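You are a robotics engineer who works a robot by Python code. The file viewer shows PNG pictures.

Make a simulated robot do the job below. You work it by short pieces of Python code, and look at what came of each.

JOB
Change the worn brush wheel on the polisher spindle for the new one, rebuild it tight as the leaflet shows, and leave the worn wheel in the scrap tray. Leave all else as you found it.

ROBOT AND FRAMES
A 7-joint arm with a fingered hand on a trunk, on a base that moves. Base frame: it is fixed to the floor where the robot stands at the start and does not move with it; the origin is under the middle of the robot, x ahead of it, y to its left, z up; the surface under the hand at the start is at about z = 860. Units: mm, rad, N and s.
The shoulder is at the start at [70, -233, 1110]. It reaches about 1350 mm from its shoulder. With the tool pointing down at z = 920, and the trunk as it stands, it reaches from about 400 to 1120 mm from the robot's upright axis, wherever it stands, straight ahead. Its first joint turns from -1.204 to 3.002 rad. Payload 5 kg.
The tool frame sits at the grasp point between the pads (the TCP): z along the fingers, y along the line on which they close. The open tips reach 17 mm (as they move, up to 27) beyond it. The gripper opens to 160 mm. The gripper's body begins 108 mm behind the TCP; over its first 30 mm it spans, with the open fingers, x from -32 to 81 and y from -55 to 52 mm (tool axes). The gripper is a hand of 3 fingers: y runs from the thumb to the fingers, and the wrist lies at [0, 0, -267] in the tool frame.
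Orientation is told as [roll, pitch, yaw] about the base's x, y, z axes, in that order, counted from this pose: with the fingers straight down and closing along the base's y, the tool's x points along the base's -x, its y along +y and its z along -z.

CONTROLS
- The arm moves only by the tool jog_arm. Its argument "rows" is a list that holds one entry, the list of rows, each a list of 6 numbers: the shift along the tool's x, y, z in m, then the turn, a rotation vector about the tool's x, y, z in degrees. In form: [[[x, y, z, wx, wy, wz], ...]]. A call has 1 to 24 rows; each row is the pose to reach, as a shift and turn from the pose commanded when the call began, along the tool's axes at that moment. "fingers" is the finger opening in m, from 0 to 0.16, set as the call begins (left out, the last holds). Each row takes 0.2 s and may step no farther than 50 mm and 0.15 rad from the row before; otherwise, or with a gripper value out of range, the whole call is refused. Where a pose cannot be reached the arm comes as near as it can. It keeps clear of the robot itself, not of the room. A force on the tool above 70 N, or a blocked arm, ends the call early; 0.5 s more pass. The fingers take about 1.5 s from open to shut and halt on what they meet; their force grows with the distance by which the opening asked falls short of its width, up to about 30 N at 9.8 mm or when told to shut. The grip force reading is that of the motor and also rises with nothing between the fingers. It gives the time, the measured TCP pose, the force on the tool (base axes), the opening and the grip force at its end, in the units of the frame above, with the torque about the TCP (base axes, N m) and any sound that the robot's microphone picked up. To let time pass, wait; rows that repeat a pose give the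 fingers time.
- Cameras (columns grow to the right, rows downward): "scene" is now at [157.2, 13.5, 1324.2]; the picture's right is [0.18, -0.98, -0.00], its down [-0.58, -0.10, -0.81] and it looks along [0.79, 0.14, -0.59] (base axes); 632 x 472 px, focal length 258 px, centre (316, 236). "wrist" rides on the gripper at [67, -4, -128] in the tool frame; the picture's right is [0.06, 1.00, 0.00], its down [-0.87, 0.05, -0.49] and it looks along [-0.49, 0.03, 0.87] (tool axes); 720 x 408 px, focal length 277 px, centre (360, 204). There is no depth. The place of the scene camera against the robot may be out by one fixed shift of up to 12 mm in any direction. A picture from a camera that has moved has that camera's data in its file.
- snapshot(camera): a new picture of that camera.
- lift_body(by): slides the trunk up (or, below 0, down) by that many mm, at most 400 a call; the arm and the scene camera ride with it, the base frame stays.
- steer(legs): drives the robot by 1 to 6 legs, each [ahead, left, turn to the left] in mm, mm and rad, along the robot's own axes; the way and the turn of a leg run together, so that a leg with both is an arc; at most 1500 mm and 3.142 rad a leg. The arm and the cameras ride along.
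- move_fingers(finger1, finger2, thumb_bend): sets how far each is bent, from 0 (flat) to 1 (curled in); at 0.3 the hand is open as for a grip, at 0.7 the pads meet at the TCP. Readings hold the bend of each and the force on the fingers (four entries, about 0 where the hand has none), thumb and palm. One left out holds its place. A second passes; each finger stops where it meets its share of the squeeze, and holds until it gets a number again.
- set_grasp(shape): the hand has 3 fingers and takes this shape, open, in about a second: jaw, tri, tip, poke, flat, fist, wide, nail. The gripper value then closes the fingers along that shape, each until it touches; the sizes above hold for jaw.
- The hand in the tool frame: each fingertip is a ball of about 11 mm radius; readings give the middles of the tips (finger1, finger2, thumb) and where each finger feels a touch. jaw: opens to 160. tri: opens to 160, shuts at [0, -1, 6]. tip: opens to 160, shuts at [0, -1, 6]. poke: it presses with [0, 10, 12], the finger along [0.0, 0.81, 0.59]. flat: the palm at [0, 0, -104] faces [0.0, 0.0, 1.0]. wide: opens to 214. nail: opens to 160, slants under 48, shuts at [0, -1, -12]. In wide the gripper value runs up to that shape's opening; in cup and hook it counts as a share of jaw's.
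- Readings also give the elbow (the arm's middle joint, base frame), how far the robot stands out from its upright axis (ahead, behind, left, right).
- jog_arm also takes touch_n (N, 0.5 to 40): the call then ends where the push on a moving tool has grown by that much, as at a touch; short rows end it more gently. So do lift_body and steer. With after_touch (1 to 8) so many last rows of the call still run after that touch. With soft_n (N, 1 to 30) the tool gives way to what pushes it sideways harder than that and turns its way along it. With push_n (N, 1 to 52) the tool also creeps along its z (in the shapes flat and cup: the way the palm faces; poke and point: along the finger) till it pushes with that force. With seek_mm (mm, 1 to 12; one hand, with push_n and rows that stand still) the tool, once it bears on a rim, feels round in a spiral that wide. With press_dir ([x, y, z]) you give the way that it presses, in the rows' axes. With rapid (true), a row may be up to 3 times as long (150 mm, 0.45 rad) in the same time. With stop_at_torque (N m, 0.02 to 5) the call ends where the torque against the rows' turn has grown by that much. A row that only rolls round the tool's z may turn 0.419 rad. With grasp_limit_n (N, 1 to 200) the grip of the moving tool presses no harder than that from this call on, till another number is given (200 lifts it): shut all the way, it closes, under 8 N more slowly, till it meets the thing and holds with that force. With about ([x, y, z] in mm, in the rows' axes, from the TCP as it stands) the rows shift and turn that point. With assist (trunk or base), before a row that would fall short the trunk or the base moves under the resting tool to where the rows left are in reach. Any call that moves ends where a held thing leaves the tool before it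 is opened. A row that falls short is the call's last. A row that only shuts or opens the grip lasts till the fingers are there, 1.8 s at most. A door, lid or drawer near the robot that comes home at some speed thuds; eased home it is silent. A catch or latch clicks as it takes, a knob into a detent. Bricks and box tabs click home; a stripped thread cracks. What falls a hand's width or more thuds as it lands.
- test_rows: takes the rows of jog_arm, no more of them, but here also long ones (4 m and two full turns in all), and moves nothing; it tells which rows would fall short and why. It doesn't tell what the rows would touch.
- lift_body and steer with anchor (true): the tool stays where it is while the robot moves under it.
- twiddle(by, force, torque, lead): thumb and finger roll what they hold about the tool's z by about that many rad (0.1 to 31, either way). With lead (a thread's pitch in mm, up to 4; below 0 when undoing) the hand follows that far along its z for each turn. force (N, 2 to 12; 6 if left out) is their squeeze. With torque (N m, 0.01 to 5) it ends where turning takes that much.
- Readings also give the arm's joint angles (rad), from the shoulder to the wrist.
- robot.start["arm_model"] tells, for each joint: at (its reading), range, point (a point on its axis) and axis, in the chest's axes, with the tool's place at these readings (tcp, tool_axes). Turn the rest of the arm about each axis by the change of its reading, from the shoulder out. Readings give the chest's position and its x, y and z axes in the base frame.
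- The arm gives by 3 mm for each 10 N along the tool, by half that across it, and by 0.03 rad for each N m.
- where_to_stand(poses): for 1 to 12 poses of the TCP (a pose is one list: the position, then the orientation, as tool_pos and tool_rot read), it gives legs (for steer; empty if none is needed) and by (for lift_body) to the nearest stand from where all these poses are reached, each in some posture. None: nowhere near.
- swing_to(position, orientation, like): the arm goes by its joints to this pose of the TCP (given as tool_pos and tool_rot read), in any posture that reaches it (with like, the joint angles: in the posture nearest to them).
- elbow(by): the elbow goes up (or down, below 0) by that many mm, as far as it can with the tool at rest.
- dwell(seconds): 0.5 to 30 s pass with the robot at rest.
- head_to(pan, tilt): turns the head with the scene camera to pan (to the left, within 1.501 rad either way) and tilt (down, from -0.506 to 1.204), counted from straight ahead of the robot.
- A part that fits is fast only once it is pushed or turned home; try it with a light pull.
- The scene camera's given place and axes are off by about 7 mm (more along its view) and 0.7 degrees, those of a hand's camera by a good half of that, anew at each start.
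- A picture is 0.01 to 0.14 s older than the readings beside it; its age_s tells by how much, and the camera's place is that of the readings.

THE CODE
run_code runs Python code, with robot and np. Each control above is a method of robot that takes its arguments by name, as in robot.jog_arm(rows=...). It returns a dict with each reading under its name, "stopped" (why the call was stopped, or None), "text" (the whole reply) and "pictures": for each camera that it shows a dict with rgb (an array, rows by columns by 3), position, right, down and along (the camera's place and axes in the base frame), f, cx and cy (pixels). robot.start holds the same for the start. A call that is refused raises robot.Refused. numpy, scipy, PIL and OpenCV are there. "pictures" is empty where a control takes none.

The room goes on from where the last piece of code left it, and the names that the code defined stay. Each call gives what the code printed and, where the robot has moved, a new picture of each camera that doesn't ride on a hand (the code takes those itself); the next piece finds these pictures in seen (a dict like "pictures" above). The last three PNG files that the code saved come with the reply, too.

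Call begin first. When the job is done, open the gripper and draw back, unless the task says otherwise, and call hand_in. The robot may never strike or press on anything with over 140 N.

Request:
begin()

```text
The code runs in /workdir/runs/start0.
t: 0.0
tool_pos: [656.1, -174.3, 1113.2]
tool_rot: [0.0, 0.001, 0.002]
force: [0.2, 0.0, -0.1]
moment: [0.02, 0.01, 0.0]
grip_width: 159.7
grip_force: 0.0
shape: jaw
bend: [0.3, 0.3, 0.3]
finger forces: [0.0, 0.0, 0.0, 0.0, 0.0, 0.0]
fingertips: [[14.6, 90.2, 7.4], [-15.3, 90.6, 7.0], [-0.9, -91.6, 5.1]]
joint angles: [2.442, 0.606, -1.977, 1.93, -1.461, 0.689, 1.216]
elbow: [392.5, -525.8, 1467.2]
trunk travel left (down, up): [-500.0, 440.0]
robot x, y, heading: [1.0, -2.0, 0.0]
stands out: [718.0, 280.0, 280.0, 621.0]
chest position: [5.1, -3.0, 1110.3]
chest axes: [[1.0, 0.0, -0.0038], [0.0, 1.0, 0.0036], [0.0038, -0.0036, 1.0]]
head pan, tilt: [0.176, 0.63]
at 0 s; pictures: scene
```

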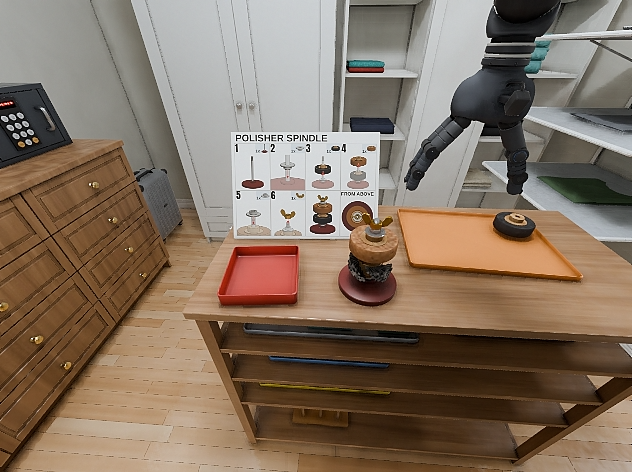

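```python
import numpy as np, cv2, json
from PIL import Image
print(robot.start.keys())
for k,v in robot.start.items():
    if k not in('pictures','text'): print(k, v)
p=robot.start['pictures']['scene']
print({k:v for k,v in p.items() if k!='rgb'})
im=Image.fromarray(p['rgb'])
im.crop((220,120,400,250)).resize((1260,910),Image.LANCZOS).save('a.png')
im.crop((320,195,560,315)).resize((1440,720),Image.LANCZOS).save('b.png')
r=robot.snapshot(camera='wrist')
w=r['pictures']['wrist']
print({k:v for k,v in w.items() if k!='rgb'})
Image.fromarray(w['rgb']).resize((1440,816),Image.LANCZOS).save('c.png')
```

```text
dict_keys(['stopped', 'text', 't', 'tool_pos', 'tool_rot', 'force', 'moment', 'grip_width', 'grip_force', 'shape', 'bend', 'finger forces', 'fingertips', 'joint angles', 'elbow', 'trunk travel left (down, up)', 'robot x, y, heading', 'stands out', 'chest position', 'chest axes', 'head pan, tilt', 'pictures', 'arm_model'])
stopped None
t 0.0
tool_pos [656.1, -174.3, 1113.2]
tool_rot [0.0, 0.001, 0.002]
force [0.2, 0.0, -0.1]
moment [0.02, 0.01, 0.0]
grip_width 159.7
grip_force 0.0
shape jaw
bend [0.3, 0.3, 0.3]
finger forces [0.0, 0.0, 0.0, 0.0, 0.0, 0.0]
fingertips [[14.6, 90.2, 7.4], [-15.3, 90.6, 7.0], [-0.9, -91.6, 5.1]]
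joint angles [2.442, 0.606, -1.977, 1.93, -1.461, 0.689, 1.216]
elbow [392.5, -525.8, 1467.2]
trunk travel left (down, up) [-500.0, 440.0]
robot x, y, heading [1.0, -2.0, 0.0]
stands out [718.0, 280.0, 280.0, 621.0]
chest position [5.1, -3.0, 1110.3]
chest axes [[1.0, 0.0, -0.0038], [0.0, 1.0, 0.0036], [0.0038, -0.0036, 1.0]]
head pan, tilt [0.176, 0.63]
arm_model {'at': [2.44084, 0.60528, -1.97711, 1.93068, -1.46084, 0.68993, 1.21562], 'range': [[-1.15192, 2.96706], [-0.40143, 2.56563], [-2.56563, 2.56563], [0.03491, 2.51327], [-1.46608, 1.46608], [-2.00713, 2.00713], [-3.00197, 3.00197]], 'point': [[65.8, -141.3, 1.3], [65.8, -229.2, 1.6], [154.7, -324.7, 108.2], [386.3, -519.0, 362.4], [588.0, -144.2, 349.4], [644.7, -165.5, 277.3], [645.1, -165.9, 222.3]], 'axis': [[0.0, -1.0, 0.0036], [0.7668, -0.0023, -0.6418], [0.5278, -0.5667, 0.6326], [-0.5601, 0.3277, 0.7609], [0.7189, -0.2643, 0.643], [0.3478, 0.9376, -0.0035], [0.0067, -0.0062, -1.0]], 'slides': [False, False, False, False, False, False, False], 'tcp': [646.5, -167.2, 10.6], 'tool_axes': [[-1.0, 0.0001, -0.0067], [0.0001, 1.0, -0.0062], [0.0067, -0.0062, -1.0]]}
{'position': array([ 157.2,   13.5, 1324.2]), 'right': array([ 0.176 , -0.9844, -0.0042]), 'down': array([-0.5827, -0.1007, -0.8064]), 'along': array([ 0.7934,  0.1444, -0.5913]), 'f': 258.4, 'cx': 316.0, 'cy': 236.0, 'age_s': 0.02}
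{'position': array([ 588.2, -180.6, 1240.4]), 'right': array([-0.0627,  0.9981,  0.0011]), 'down': array([0.8697, 0.0541, 0.4905]), 'along': array([ 0.4895,  0.0317, -0.8715]), 'f': 276.7, 'cx': 360.0, 'cy': 204.0, 'age_s': 0.027}
at 0 s; pictures: a.png, b.png, c.png
```

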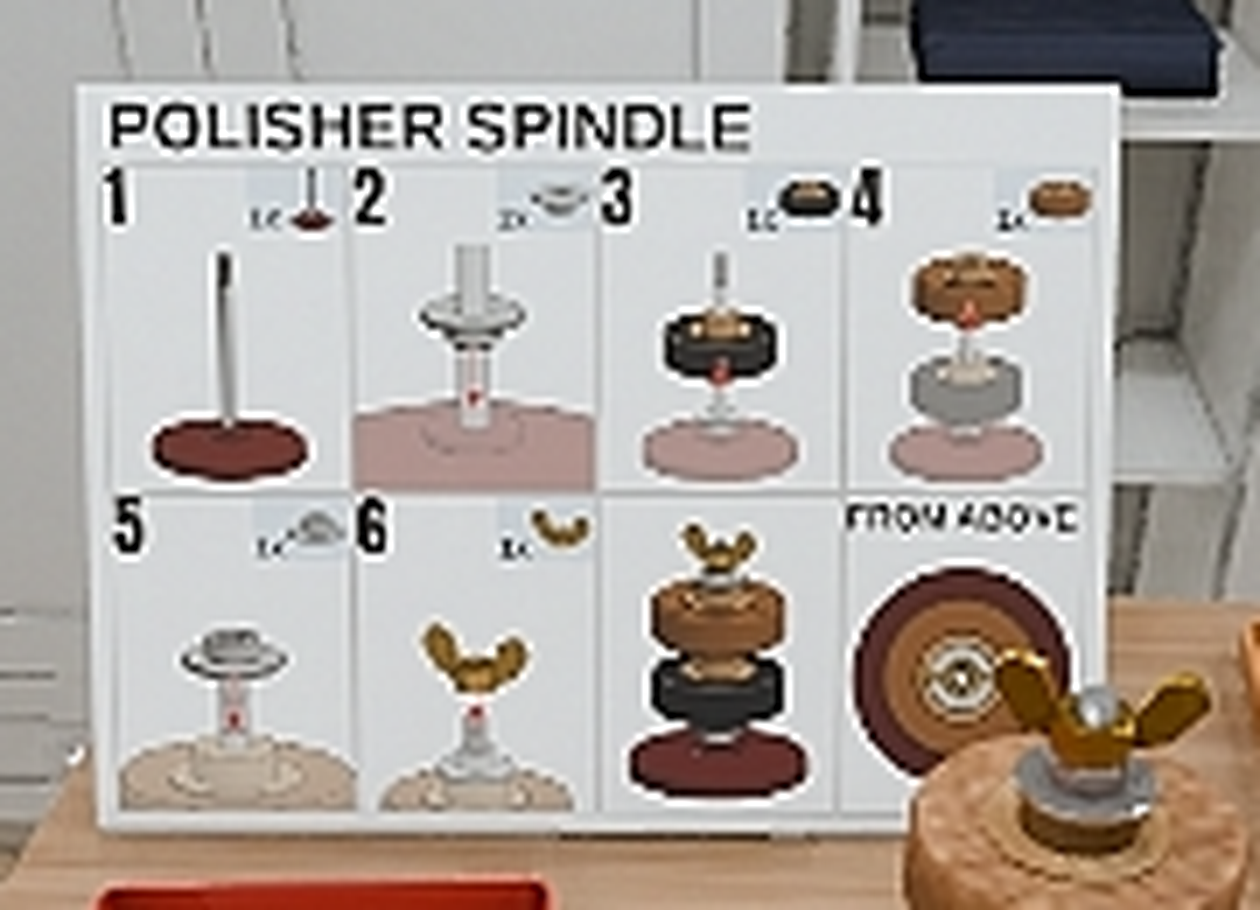

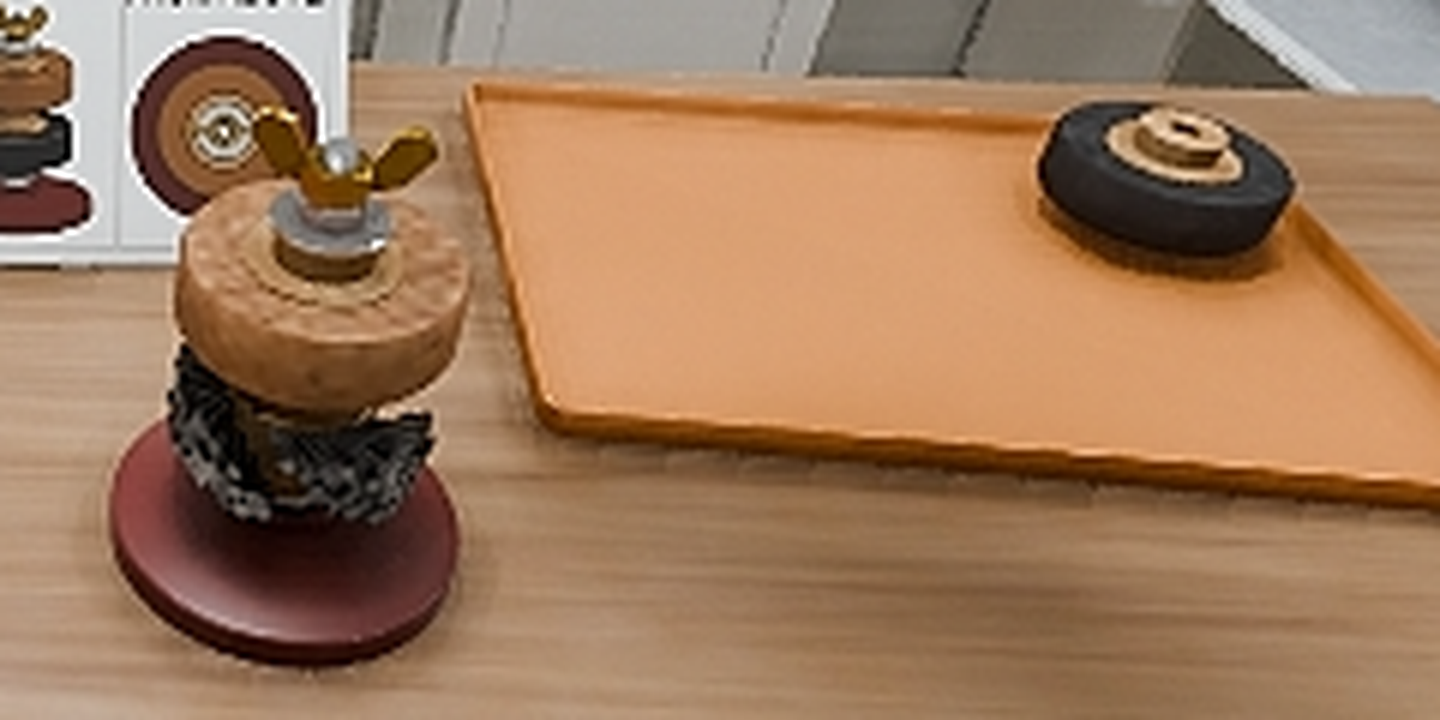

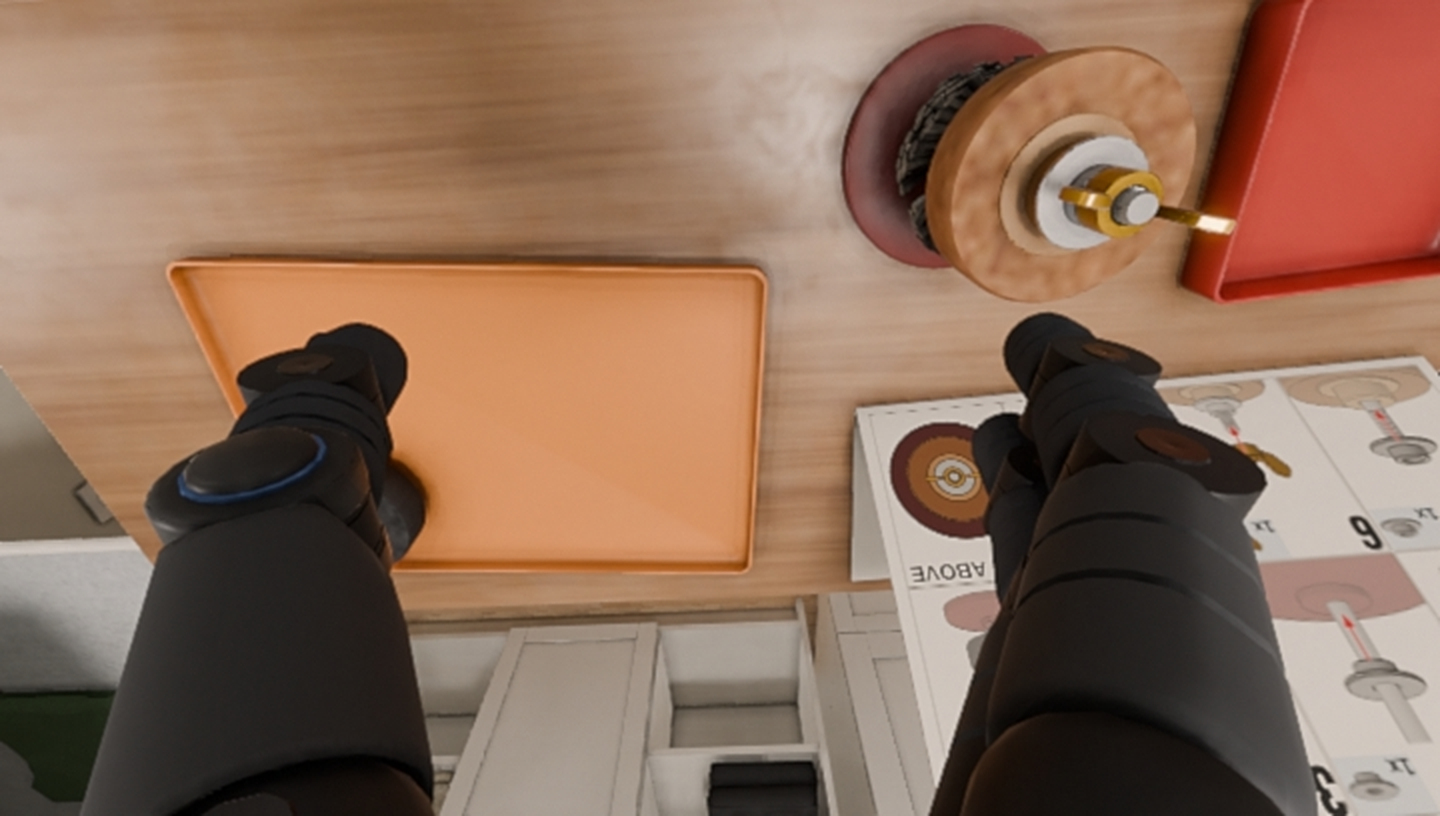

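```python
from scipy.spatial.transform import Rotation as Rot
R0=np.diag([-1.,1,-1])
def Rof(rpy): return Rot.from_euler('xyz',rpy).as_matrix()@R0
def rpyof(R): return Rot.from_matrix(R@R0.T).as_euler('xyz')
def ray(p,u,v):
    d=p['along']+p['right']*(u-p['cx'])/p['f']+p['down']*(v-p['cy'])/p['f']
    return np.array(p['position'],float), d/np.linalg.norm(d)
def onz(p,u,v,z):
    o,d=ray(p,u,v); return o+d*(z-o[2])/d[2]
def proj(p,X):
    d=np.array(X,float)-p['position']
    z=d@p['along']
    return np.stack([p['cx']+p['f']*(d@p['right'])/z, p['cy']+p['f']*(d@p['down'])/z],-1)
def tri(obs):
    A=np.zeros((3,3));b=np.zeros(3)
    for p,u,v in obs:
        o,d=ray(p,u,v); M=np.eye(3)-np.outer(d,d); A+=M;b+=M@o
    X=np.linalg.solve(A,b)
    return X,[np.round(proj(p,X)-[u,v],1) for p,u,v in obs]
S0=robot.start['pictures']['scene']; W0=w
print('top',tri([(S0,376.7,220.8),(W0,568.5,103.5)]))
print('tray corner near-left',tri([(S0,320+548/6,195+405/6),(W0,762/2,270/2)]))
print('tray corner far-left',tri([(S0,320+470/6,195+88/6),(W0,750/2,570/2)]))
print('tray near right',tri([(S0,581,277),(W0,170/2,265/2)]))
print('red far right',tri([(S0,298,246),(W0,1220/2,300/2)]))
for n,uv in dict(base=(367,285),neww=(514,228),redc=(259,280),leafL=(234,239),leafR=(378,239),tabNL=(184,315),tabNR=(631,338)).items():
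    print(n,onz(S0,*uv,860))
```

```text
top (array([ 613.57742239,  -30.26117059, 1036.65740138]), [array([0.5, 0.6]), array([2.1, 1.4])])
tray corner near-left (array([ 689.08167934, -142.62525561,  872.31747129]), [array([1.3, 0.7]), array([2.2, 1.4])])
tray corner far-left (array([ 966.14573239, -128.40815231,  869.47643679]), [array([0.1, 0.1]), array([0.2, 0.2])])
tray near right (array([ 708.83076302, -538.74840357,  871.80078221]), [array([ 0.5, -0.1]), array([0.9, 0.1])])
red far right (array([685.20478221, 157.93144681, 888.89169101]), [array([0.4, 0.7]), array([1.5, 1.1])])
base [604.32531419 -29.48109569 860.        ]
neww [ 928.45994258 -481.04369876  860.        ]
redc [575.25909157 233.19699984 860.        ]
leafL [723.21545078 366.39077325 860.        ]
leafR [796.68458941 -58.22364783 860.        ]
tabNL [449.01205908 355.93436481 860.        ]
tabNR [ 551.97934666 -542.36790382  860.        ]
at 0 s; pictures: none, as the robot has not moved
```

```python
last=dict(robot.start)
def upd(r):
    global last
    if 'tool_pos' in r: last=r
    return r
def pose():
    return np.array(last['tool_pos'],float), Rof(last['tool_rot'])
def show(r=None,extra=()):
    r=r or last
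    print('t',r.get('t'),'pos',r.get('tool_pos'),'rot',r.get('tool_rot'),'F',r.get('force'),'M',r.get('moment'),'w',r.get('grip_width'),'gf',r.get('grip_force'),'stop:',r.get('stopped'))
    for k in extra: print('  ',k,r.get(k))
def mkrows(pos,R=None,step=40,astep=0.12,p0=None,Rc=None):
    p,Rm=pose()
    if p0 is not None: p=p0
    if Rc is not None: Rm=Rc
    if R is None: R=Rm
    d=Rm.T@(np.array(pos,float)-p)
    rv=Rot.from_matrix(Rm.T@R).as_rotvec()
    n=max(1,int(np.ceil(max(np.linalg.norm(d)/step,np.linalg.norm(rv)/astep))))
    return [list(np.r_[d*k/n/1000,np.degrees(rv)*k/n]) for k in range(1,n+1)]
def go(pos,rpy=None,R=None,step=40,astep=0.12,quiet=False,**kw):
    if rpy is not None: R=Rof(rpy)
    if R is None: R=pose()[1]
    for it in range(6):
        rows=mkrows(pos,R,step,astep)
        more=len(rows)>24
        r=upd(robot.jog_arm(rows=[[[float(x) for x in q] for q in rows[:24]]],**kw))
        if r['stopped'] or not more: break
    if not quiet or r['stopped']: show(r)
    return r
def test(pos,rpy=None,R=None):
    if rpy is not None: R=Rof(rpy)
    rows=mkrows(pos,R,100,0.3)
    r=robot.test_rows(rows=[[[float(x) for x in q] for q in rows]])
    print(r['text'])
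def snap(cam='wrist'):
    return robot.snapshot(camera=cam)['pictures'][cam]
def save(p,name,box=None,s=2,flip=False):
    im=Image.fromarray(p['rgb'])
    if box: im=im.crop(box)
    im=im.resize((int(im.width*s),int(im.height*s)),Image.LANCZOS)
    if flip: im=im.rotate(180)
    im.save(name)
r=go([620,-174,1200],[0,0,0])
print(r['text'])
test([620,170,1130],[0,-0.65,0.17])
```

```text
t 1.8 pos [616.7, -173.3, 1201.6] rot [0.0, 0.001, 0.002] F [-0.7, -0.5, 0.0] M [-0.05, 0.01, 0.01] w 159.8 gf 0.0 stop: None
t: 1.8
tool_pos: [616.7, -173.3, 1201.6]
tool_rot: [0.0, 0.001, 0.002]
force: [-0.7, -0.5, 0.0]
moment: [-0.05, 0.01, 0.01]
grip_width: 159.8
grip_force: 0.0
shape: jaw
bend: [0.3, 0.3, 0.3]
finger forces: [0.0, 0.0, 0.1, 0.0, 0.1, 0.0]
fingertips: [[14.6, 90.0, 5.0], [-14.5, 89.6, 5.2], [-0.9, -91.6, 5.1]]
joint angles: [2.724, 0.518, -2.197, 1.916, -1.33, 0.911, 1.189]
elbow: [295.3, -484.0, 1560.3]
joints allow a turn about the tool's z of: [1.745, -4.189]
trunk travel left (down, up): [-500.0, 440.0]
robot x, y, heading: [1.0, -2.0, 0.0]
stands out: [681.0, 280.0, 280.0, 585.0]
chest position: [3.5, -3.4, 1109.7]
chest axes: [[1.0, 0.0, -0.0032], [0.0001, 1.0, 0.0034], [0.0032, -0.0034, 1.0]]
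head pan, tilt: [0.176, 0.63]
every row is in reach
fingertips at the last pose, as now bent (base frame): [[599.0, 257.0, 1116.0], [623.0, 261.0, 1134.0], [641.0, 79.0, 1126.0]]
at 2 s; pictures: scene
```

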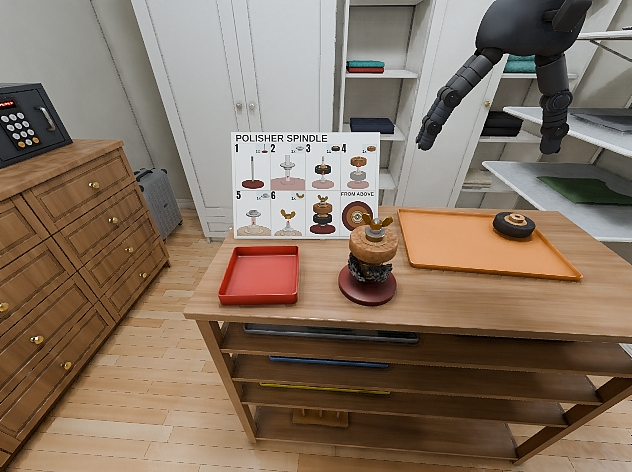

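```python
r=go([620,170,1200],[0,-0.45,0.17])
r=go([630,170,1110],[0,-0.55,0.17])
show(r,['joint angles','elbow'])
W1=snap(); save(W1,'a.png',s=2.2,flip=True)
```

```text
t 4.8 pos [621.8, 171.9, 1202.1] rot [0.002, -0.445, 0.163] F [0.5, 0.0, -0.4] M [-0.02, 0.05, -0.01] w 159.8 gf 0.2 stop: None
t 6.5 pos [631.5, 168.2, 1108.8] rot [-0.001, -0.555, 0.169] F [-0.2, -0.4, 0.9] M [0.02, 0.0, 0.03] w 159.8 gf 0.1 stop: None
t 6.5 pos [631.5, 168.2, 1108.8] rot [-0.001, -0.555, 0.169] F [-0.2, -0.4, 0.9] M [0.02, 0.0, 0.03] w 159.8 gf 0.1 stop: None
   joint angles [2.576, 0.105, -1.904, 2.056, -1.028, 0.237, 1.815]
   elbow [379.7, -255.3, 1578.2]
at 7 s; pictures: scene, a.png
```

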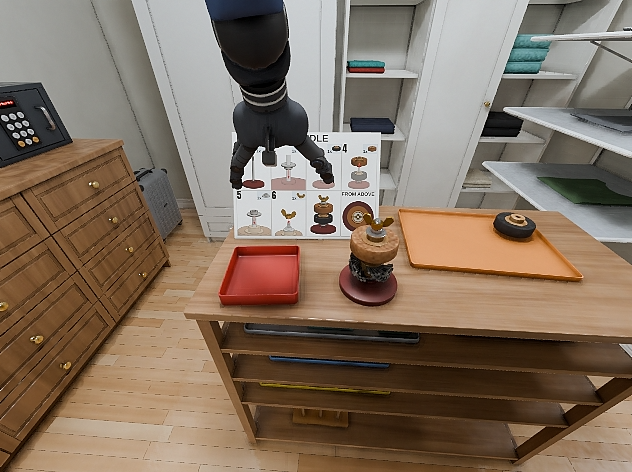

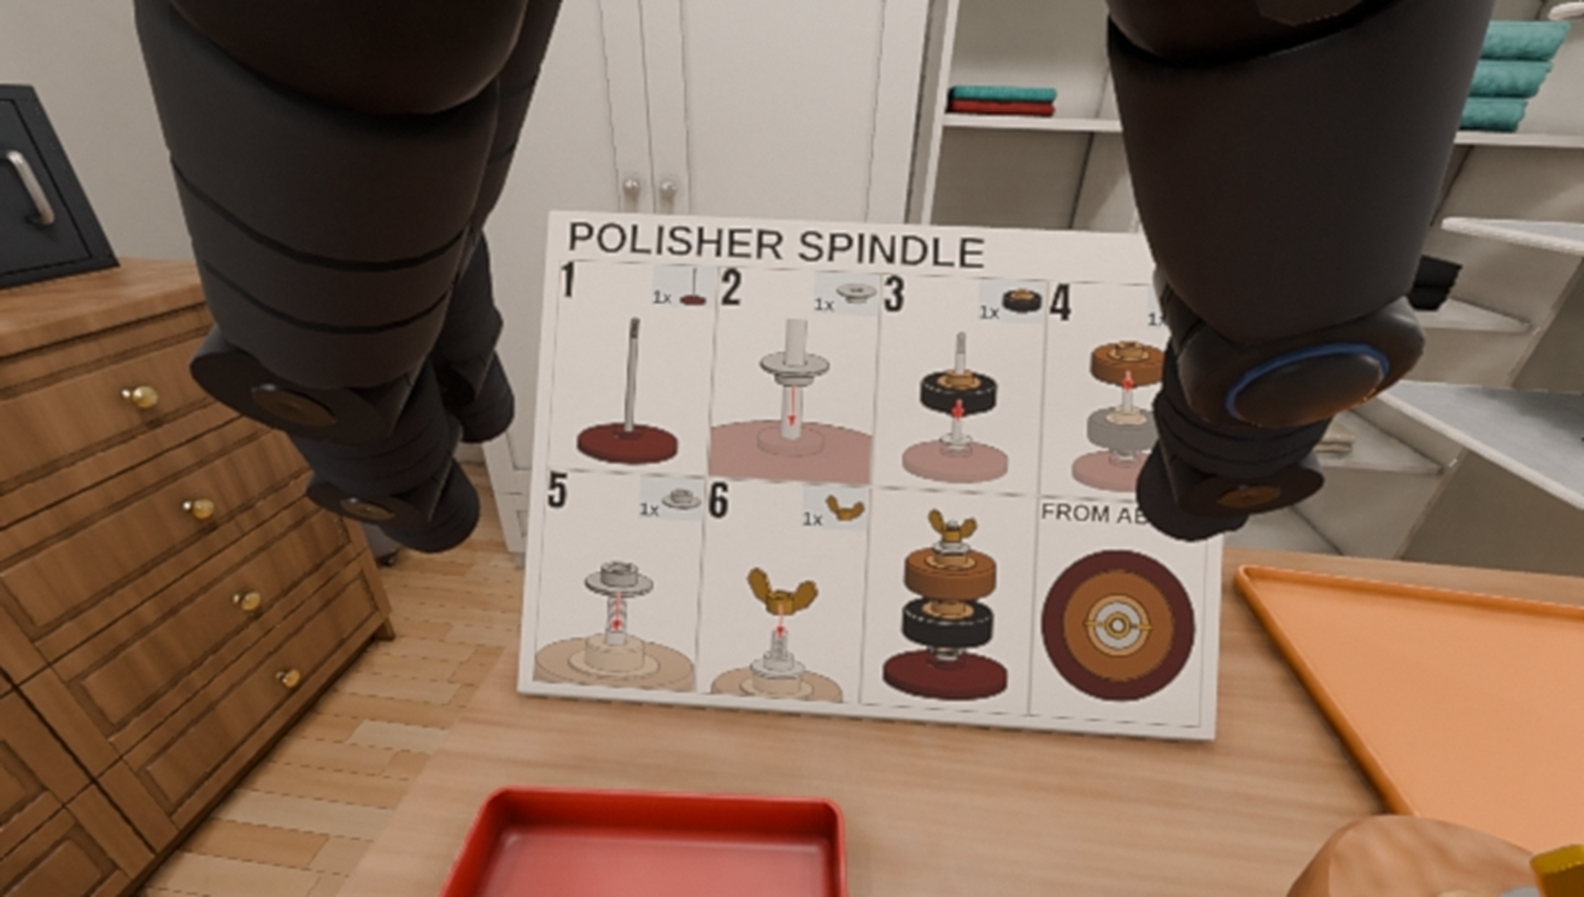

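```python
def unflip(u,v,s): return 720-u/s,408-v/s
print(tri([(S0,231.2,132.2),(W1,*unflip(550,211,2.2))]))
print(tri([(S0,234.2,238.5),(W1,*unflip(518,692,2.2))]))
print(tri([(S0,378,239.3),(W1,*unflip(1216,741,2.2))]))
```

```text
(array([ 928.62064957,  415.91761305, 1114.0864885 ]), [array([ 0.4, -0.5]), array([ 0.8, -0.8])])
(array([736.43315067, 369.20805988, 849.59730139]), [array([1.4, 0.6]), array([3. , 1.2])])
(array([791.36556107, -58.77452332, 865.38603632]), [array([ 0.5, -0.7]), array([ 1.1, -1.5])])
at 7 s; pictures: none, as the robot has not moved
```

```python
r=go([755,230,1060],[0,-0.5,0.17],step=30)
W2=snap(); save(W2,'a.png',box=(140,30,580,380),s=3.5,flip=True)
r=go([775,100,1060],[0,-0.5,0.17],step=30)
W3=snap(); save(W3,'b.png',box=(140,30,580,380),s=3.5,flip=True)
```

```text
t 8.0 pos [754.4, 230.7, 1060.6] rot [-0.004, -0.499, 0.174] F [-0.2, 0.4, 0.6] M [0.0, -0.05, -0.02] w 159.8 gf 0.0 stop: None
t 9.5 pos [775.5, 99.6, 1057.7] rot [0.0, -0.502, 0.175] F [-0.3, -0.6, -0.2] M [0.0, 0.02, 0.01] w 159.8 gf 0.0 stop: None
at 9 s; pictures: scene, a.png, b.png
```

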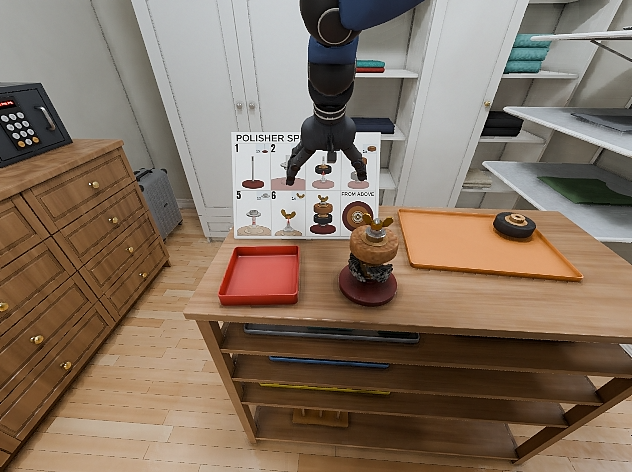

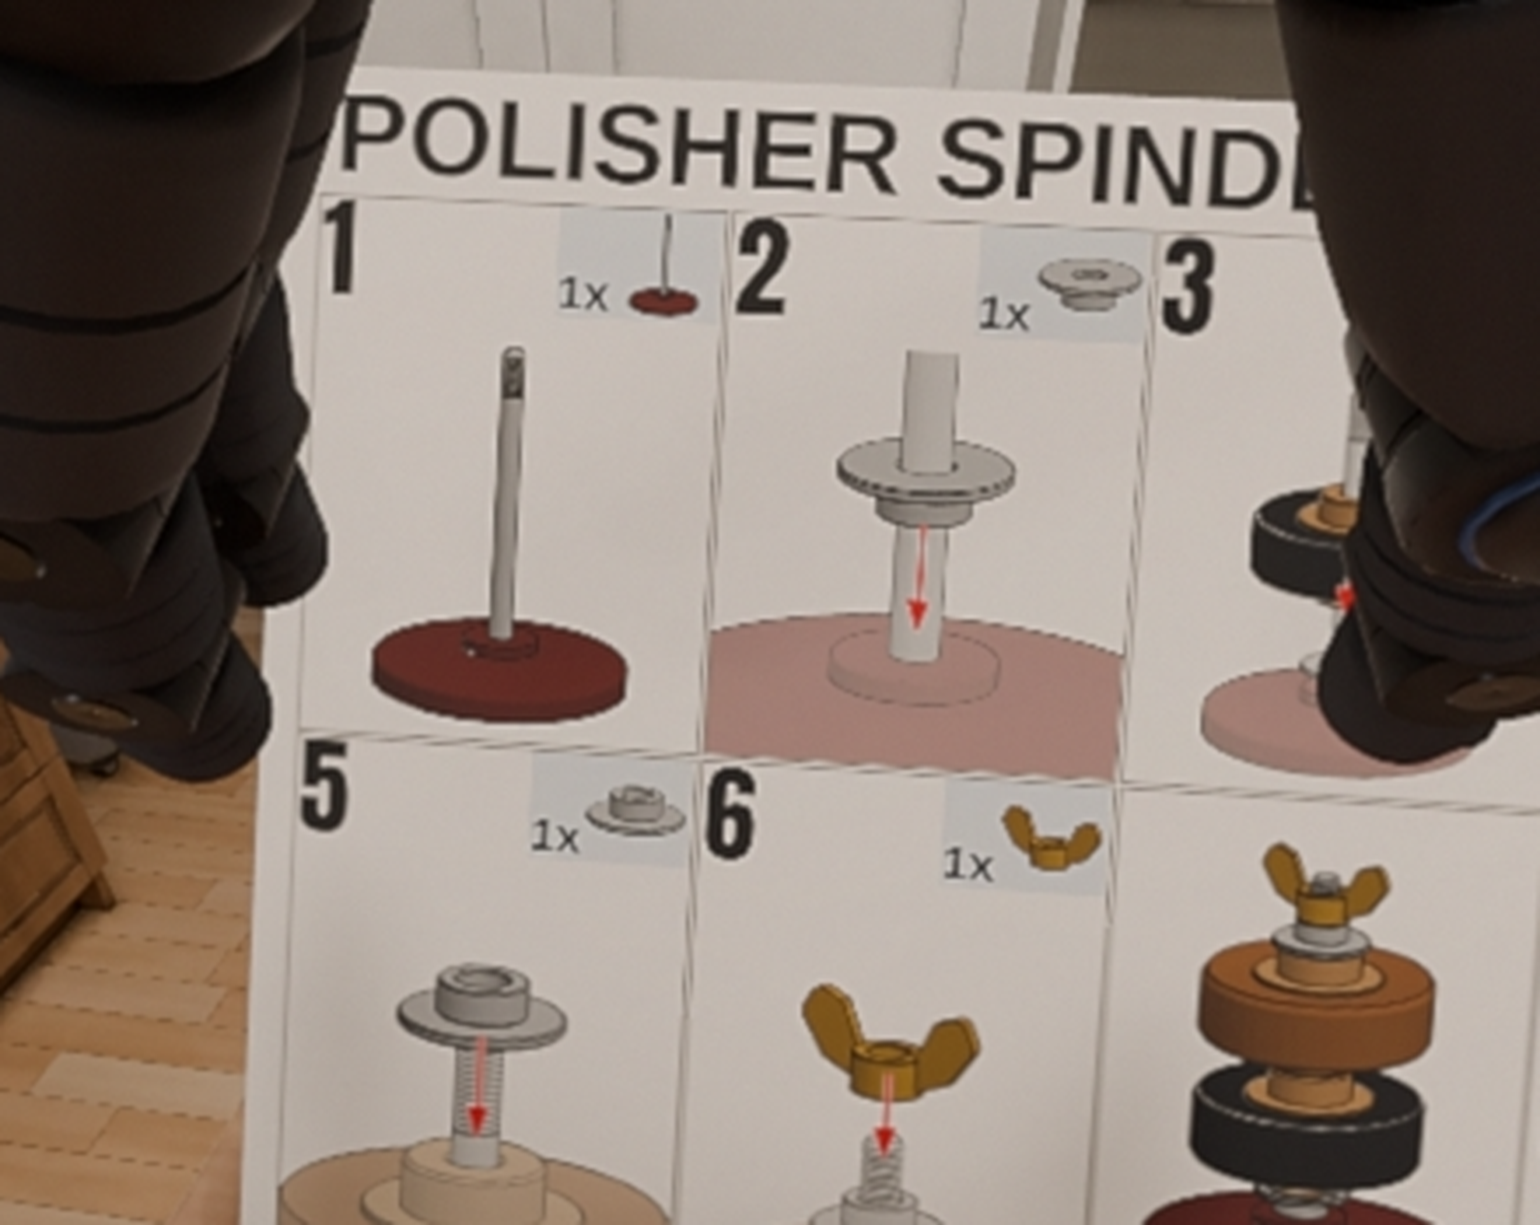

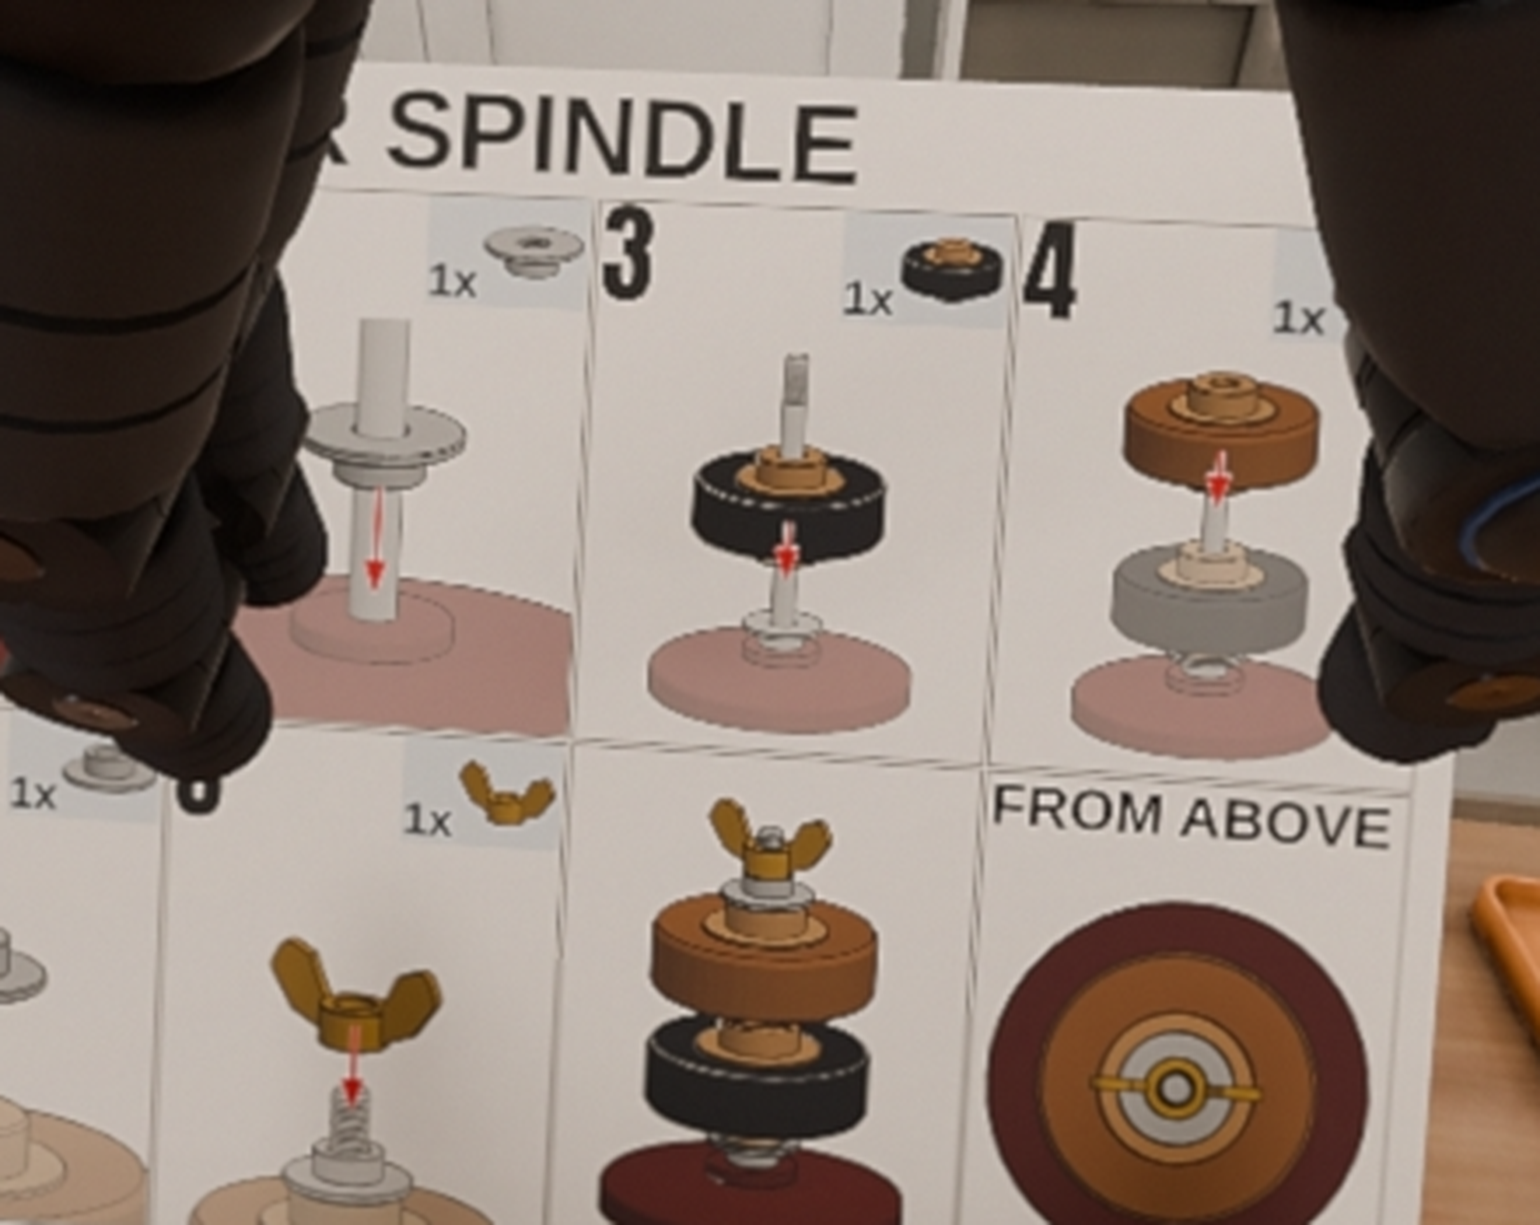

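```python
r=go([720,100,1150],[0,-0.3,0.1])
r=go([612,-30,1130],[0,0,0])
W4=snap(); save(W4,'a.png',s=2.2,flip=True)
r=go([600,-30,1085],[0,0,0],step=25)
W5=snap(); save(W5,'b.png',s=2.2,flip=True)
show(r,['joint angles','joints allow a turn about the tool\'s z of'])
test([540,-30,1050],[0,-0.6,0])
test([612,-120,1030],[0,-0.9,1.4])
```

```text
t 10.5 pos [720.4, 100.0, 1151.7] rot [0.007, -0.306, 0.096] F [0.6, -1.5, -0.4] M [-0.03, 0.04, 0.02] w 159.8 gf 0.0 stop: None
t 11.9 pos [610.8, -29.3, 1129.9] rot [-0.002, -0.001, 0.003] F [-0.3, 0.0, 0.2] M [0.0, 0.03, -0.02] w 159.8 gf 0.1 stop: None
t 12.7 pos [600.0, -31.1, 1084.6] rot [-0.004, 0.009, -0.004] F [-0.6, 0.2, -0.3] M [0.0, -0.02, 0.02] w 159.8 gf 0.1 stop: None
t 12.7 pos [600.0, -31.1, 1084.6] rot [-0.004, 0.009, -0.004] F [-0.6, 0.2, -0.3] M [0.0, -0.02, 0.02] w 159.8 gf 0.1 stop: None
   joint angles [2.525, 0.387, -2.04, 2.032, -1.121, 0.756, 1.611]
   joints allow a turn about the tool's z of [1.396, -4.712]
every row is in reach
fingertips at the last pose, as now bent (base frame): [[531.0, 60.0, 1037.0], [556.0, 60.0, 1054.0], [543.0, -122.0, 1046.0]]
every row is in reach
fingertips at the last pose, as now bent (base frame): [[523.0, -109.0, 1015.0], [526.0, -91.0, 1038.0], [704.0, -132.0, 1028.0]]
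at 13 s; pictures: scene, a.png, b.png
```

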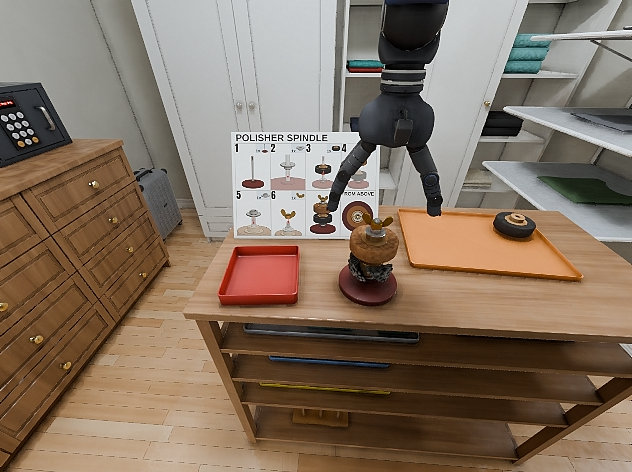

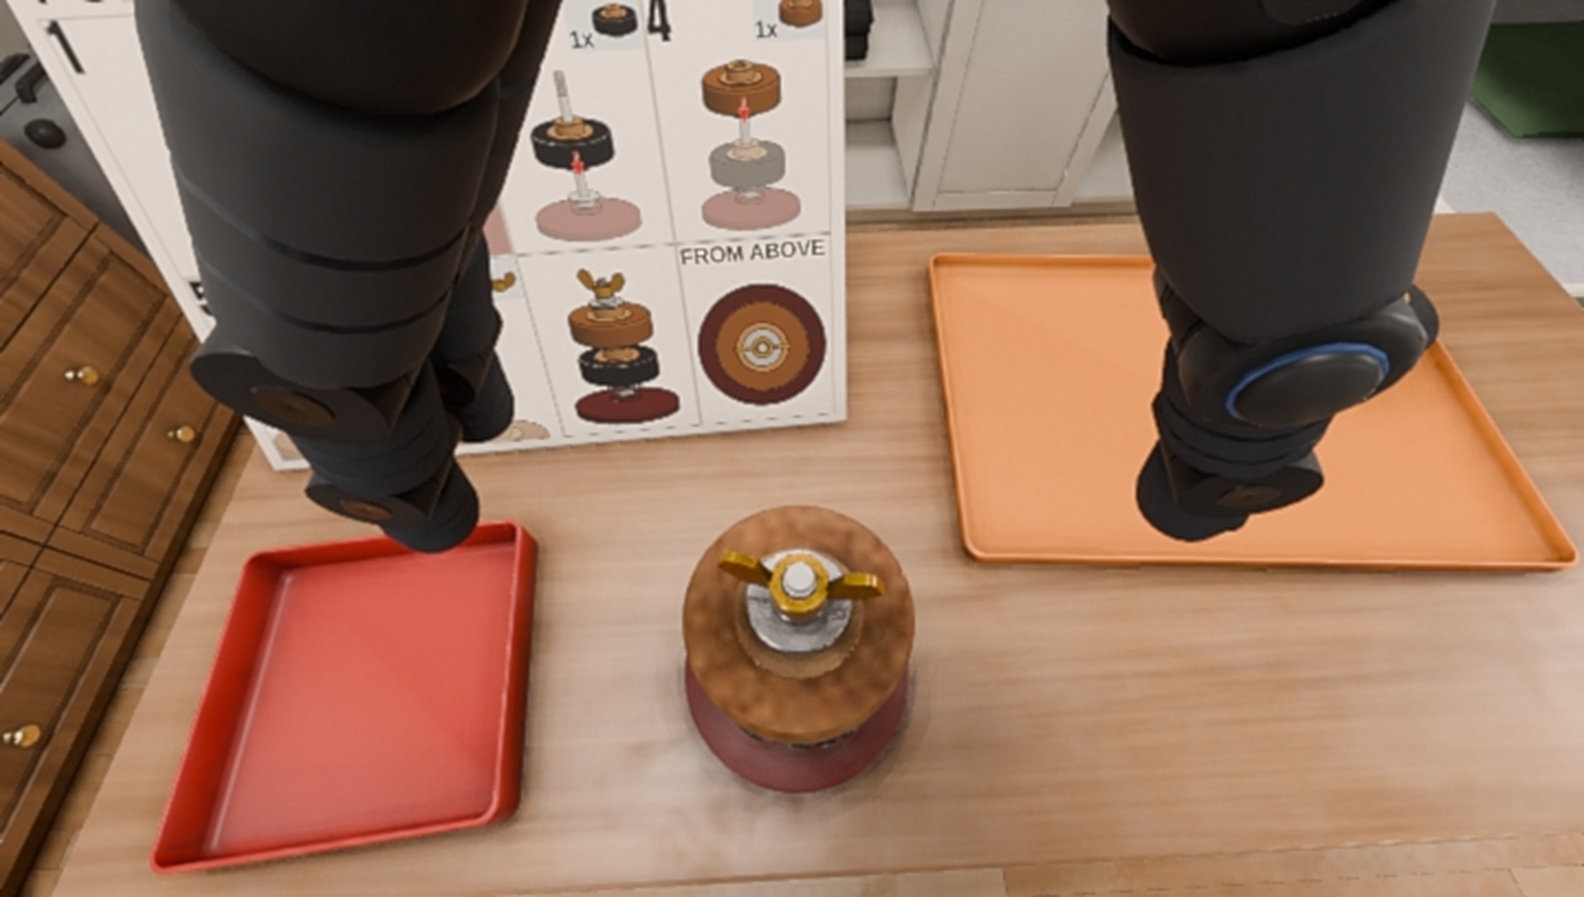

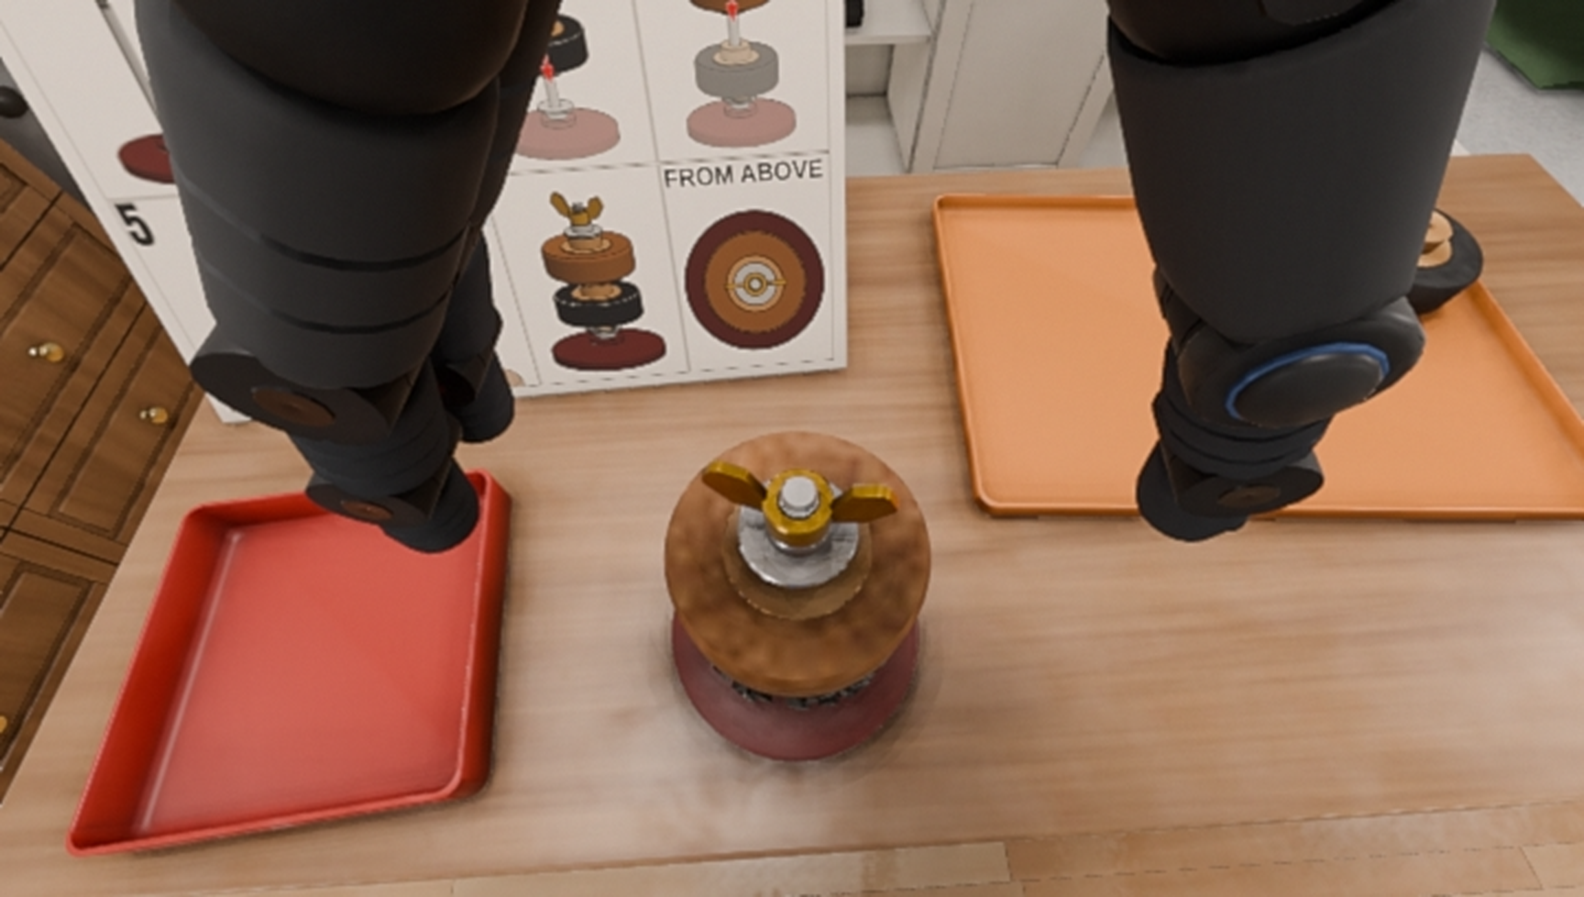

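```python
r=go([600,-150,1120],[0,0,0])
test([605,-150,1080],[0,-0.95,1.5])
r=go([605,-150,1080],[0,-0.95,1.5])
show(r,['joint angles','elbow'])
W6=snap(); save(W6,'a.png',s=2.2,flip=True)
```

```text
t 13.9 pos [602.8, -150.9, 1120.7] rot [0.01, 0.002, -0.001] F [-0.3, 0.0, 0.1] M [-0.02, 0.0, 0.02] w 159.8 gf 0.0 stop: None
every row is in reach
fingertips at the last pose, as now bent (base frame): [[513.0, -147.0, 1064.0], [514.0, -130.0, 1088.0], [695.0, -152.0, 1077.0]]
t 17.3 pos [603.2, -150.0, 1078.5] rot [-0.008, -0.944, 1.513] F [-0.1, 0.8, -0.8] M [0.01, 0.01, 0.01] w 159.8 gf 0.1 stop: None
t 17.3 pos [603.2, -150.0, 1078.5] rot [-0.008, -0.944, 1.513] F [-0.1, 0.8, -0.8] M [0.01, 0.01, 0.01] w 159.8 gf 0.1 stop: None
   joint angles [2.363, 1.187, -2.096, 2.222, -0.55, 0.637, -0.021]
   elbow [251.4, -742.5, 1266.6]
at 17 s; pictures: scene, a.png
```

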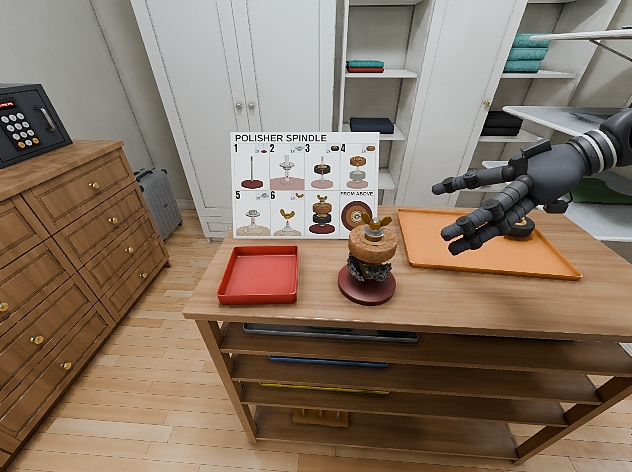

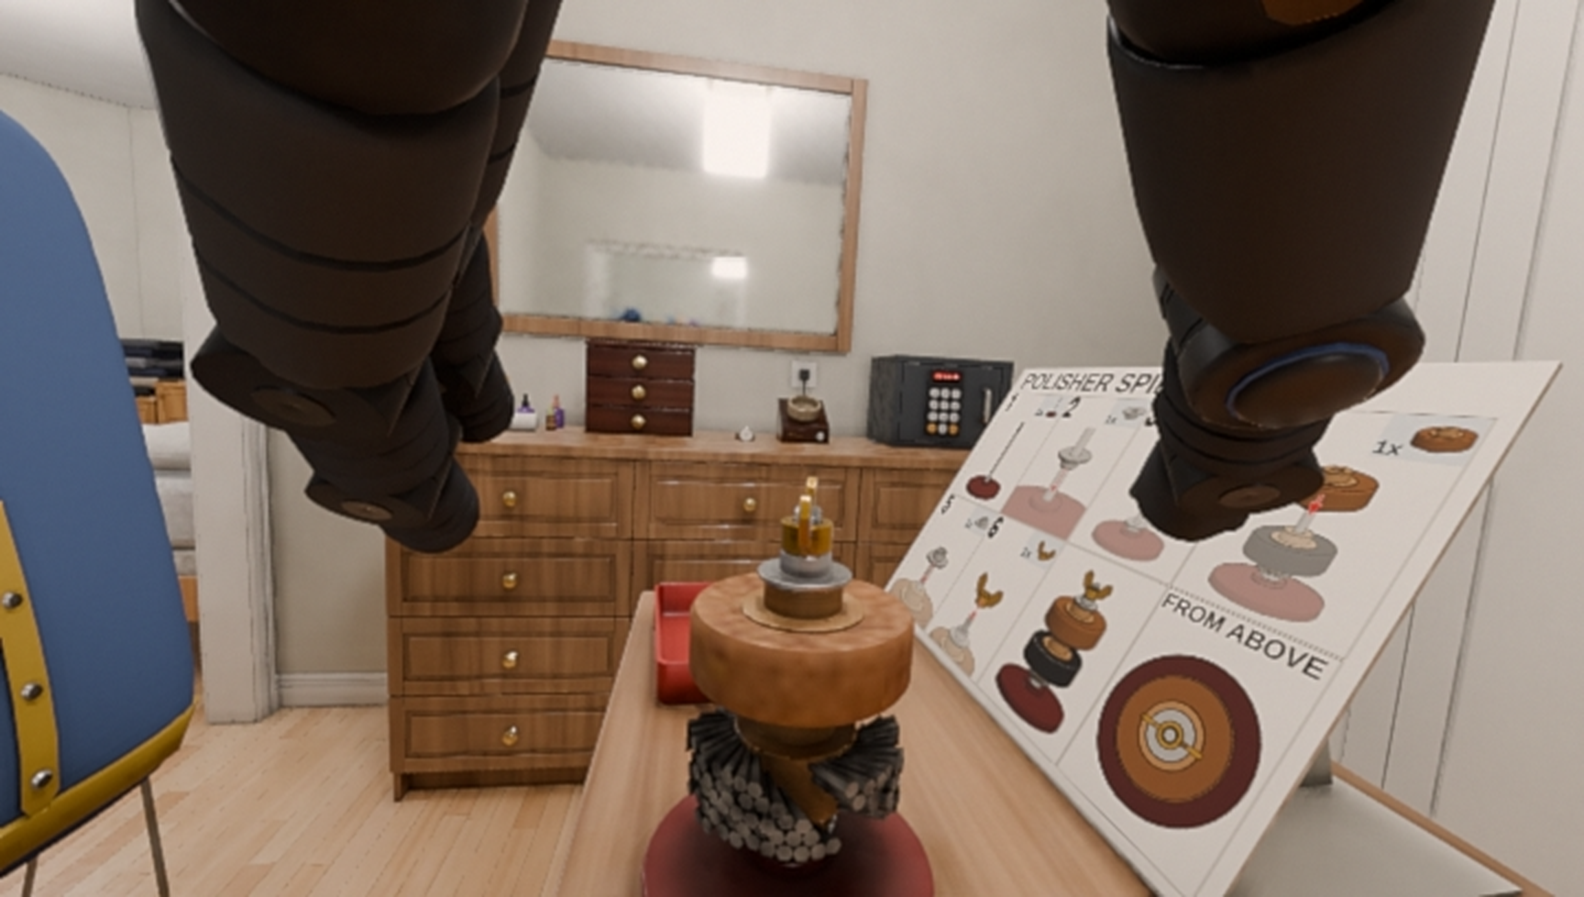

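```python
r=upd(robot.head_to(pan=-1.1,tilt=0.3)); 
p=snap('scene'); save(p,'a.png',s=2)
r=upd(robot.head_to(pan=-0.1,tilt=0.7))
```

```text
at 21 s; pictures: scene, a.png
```

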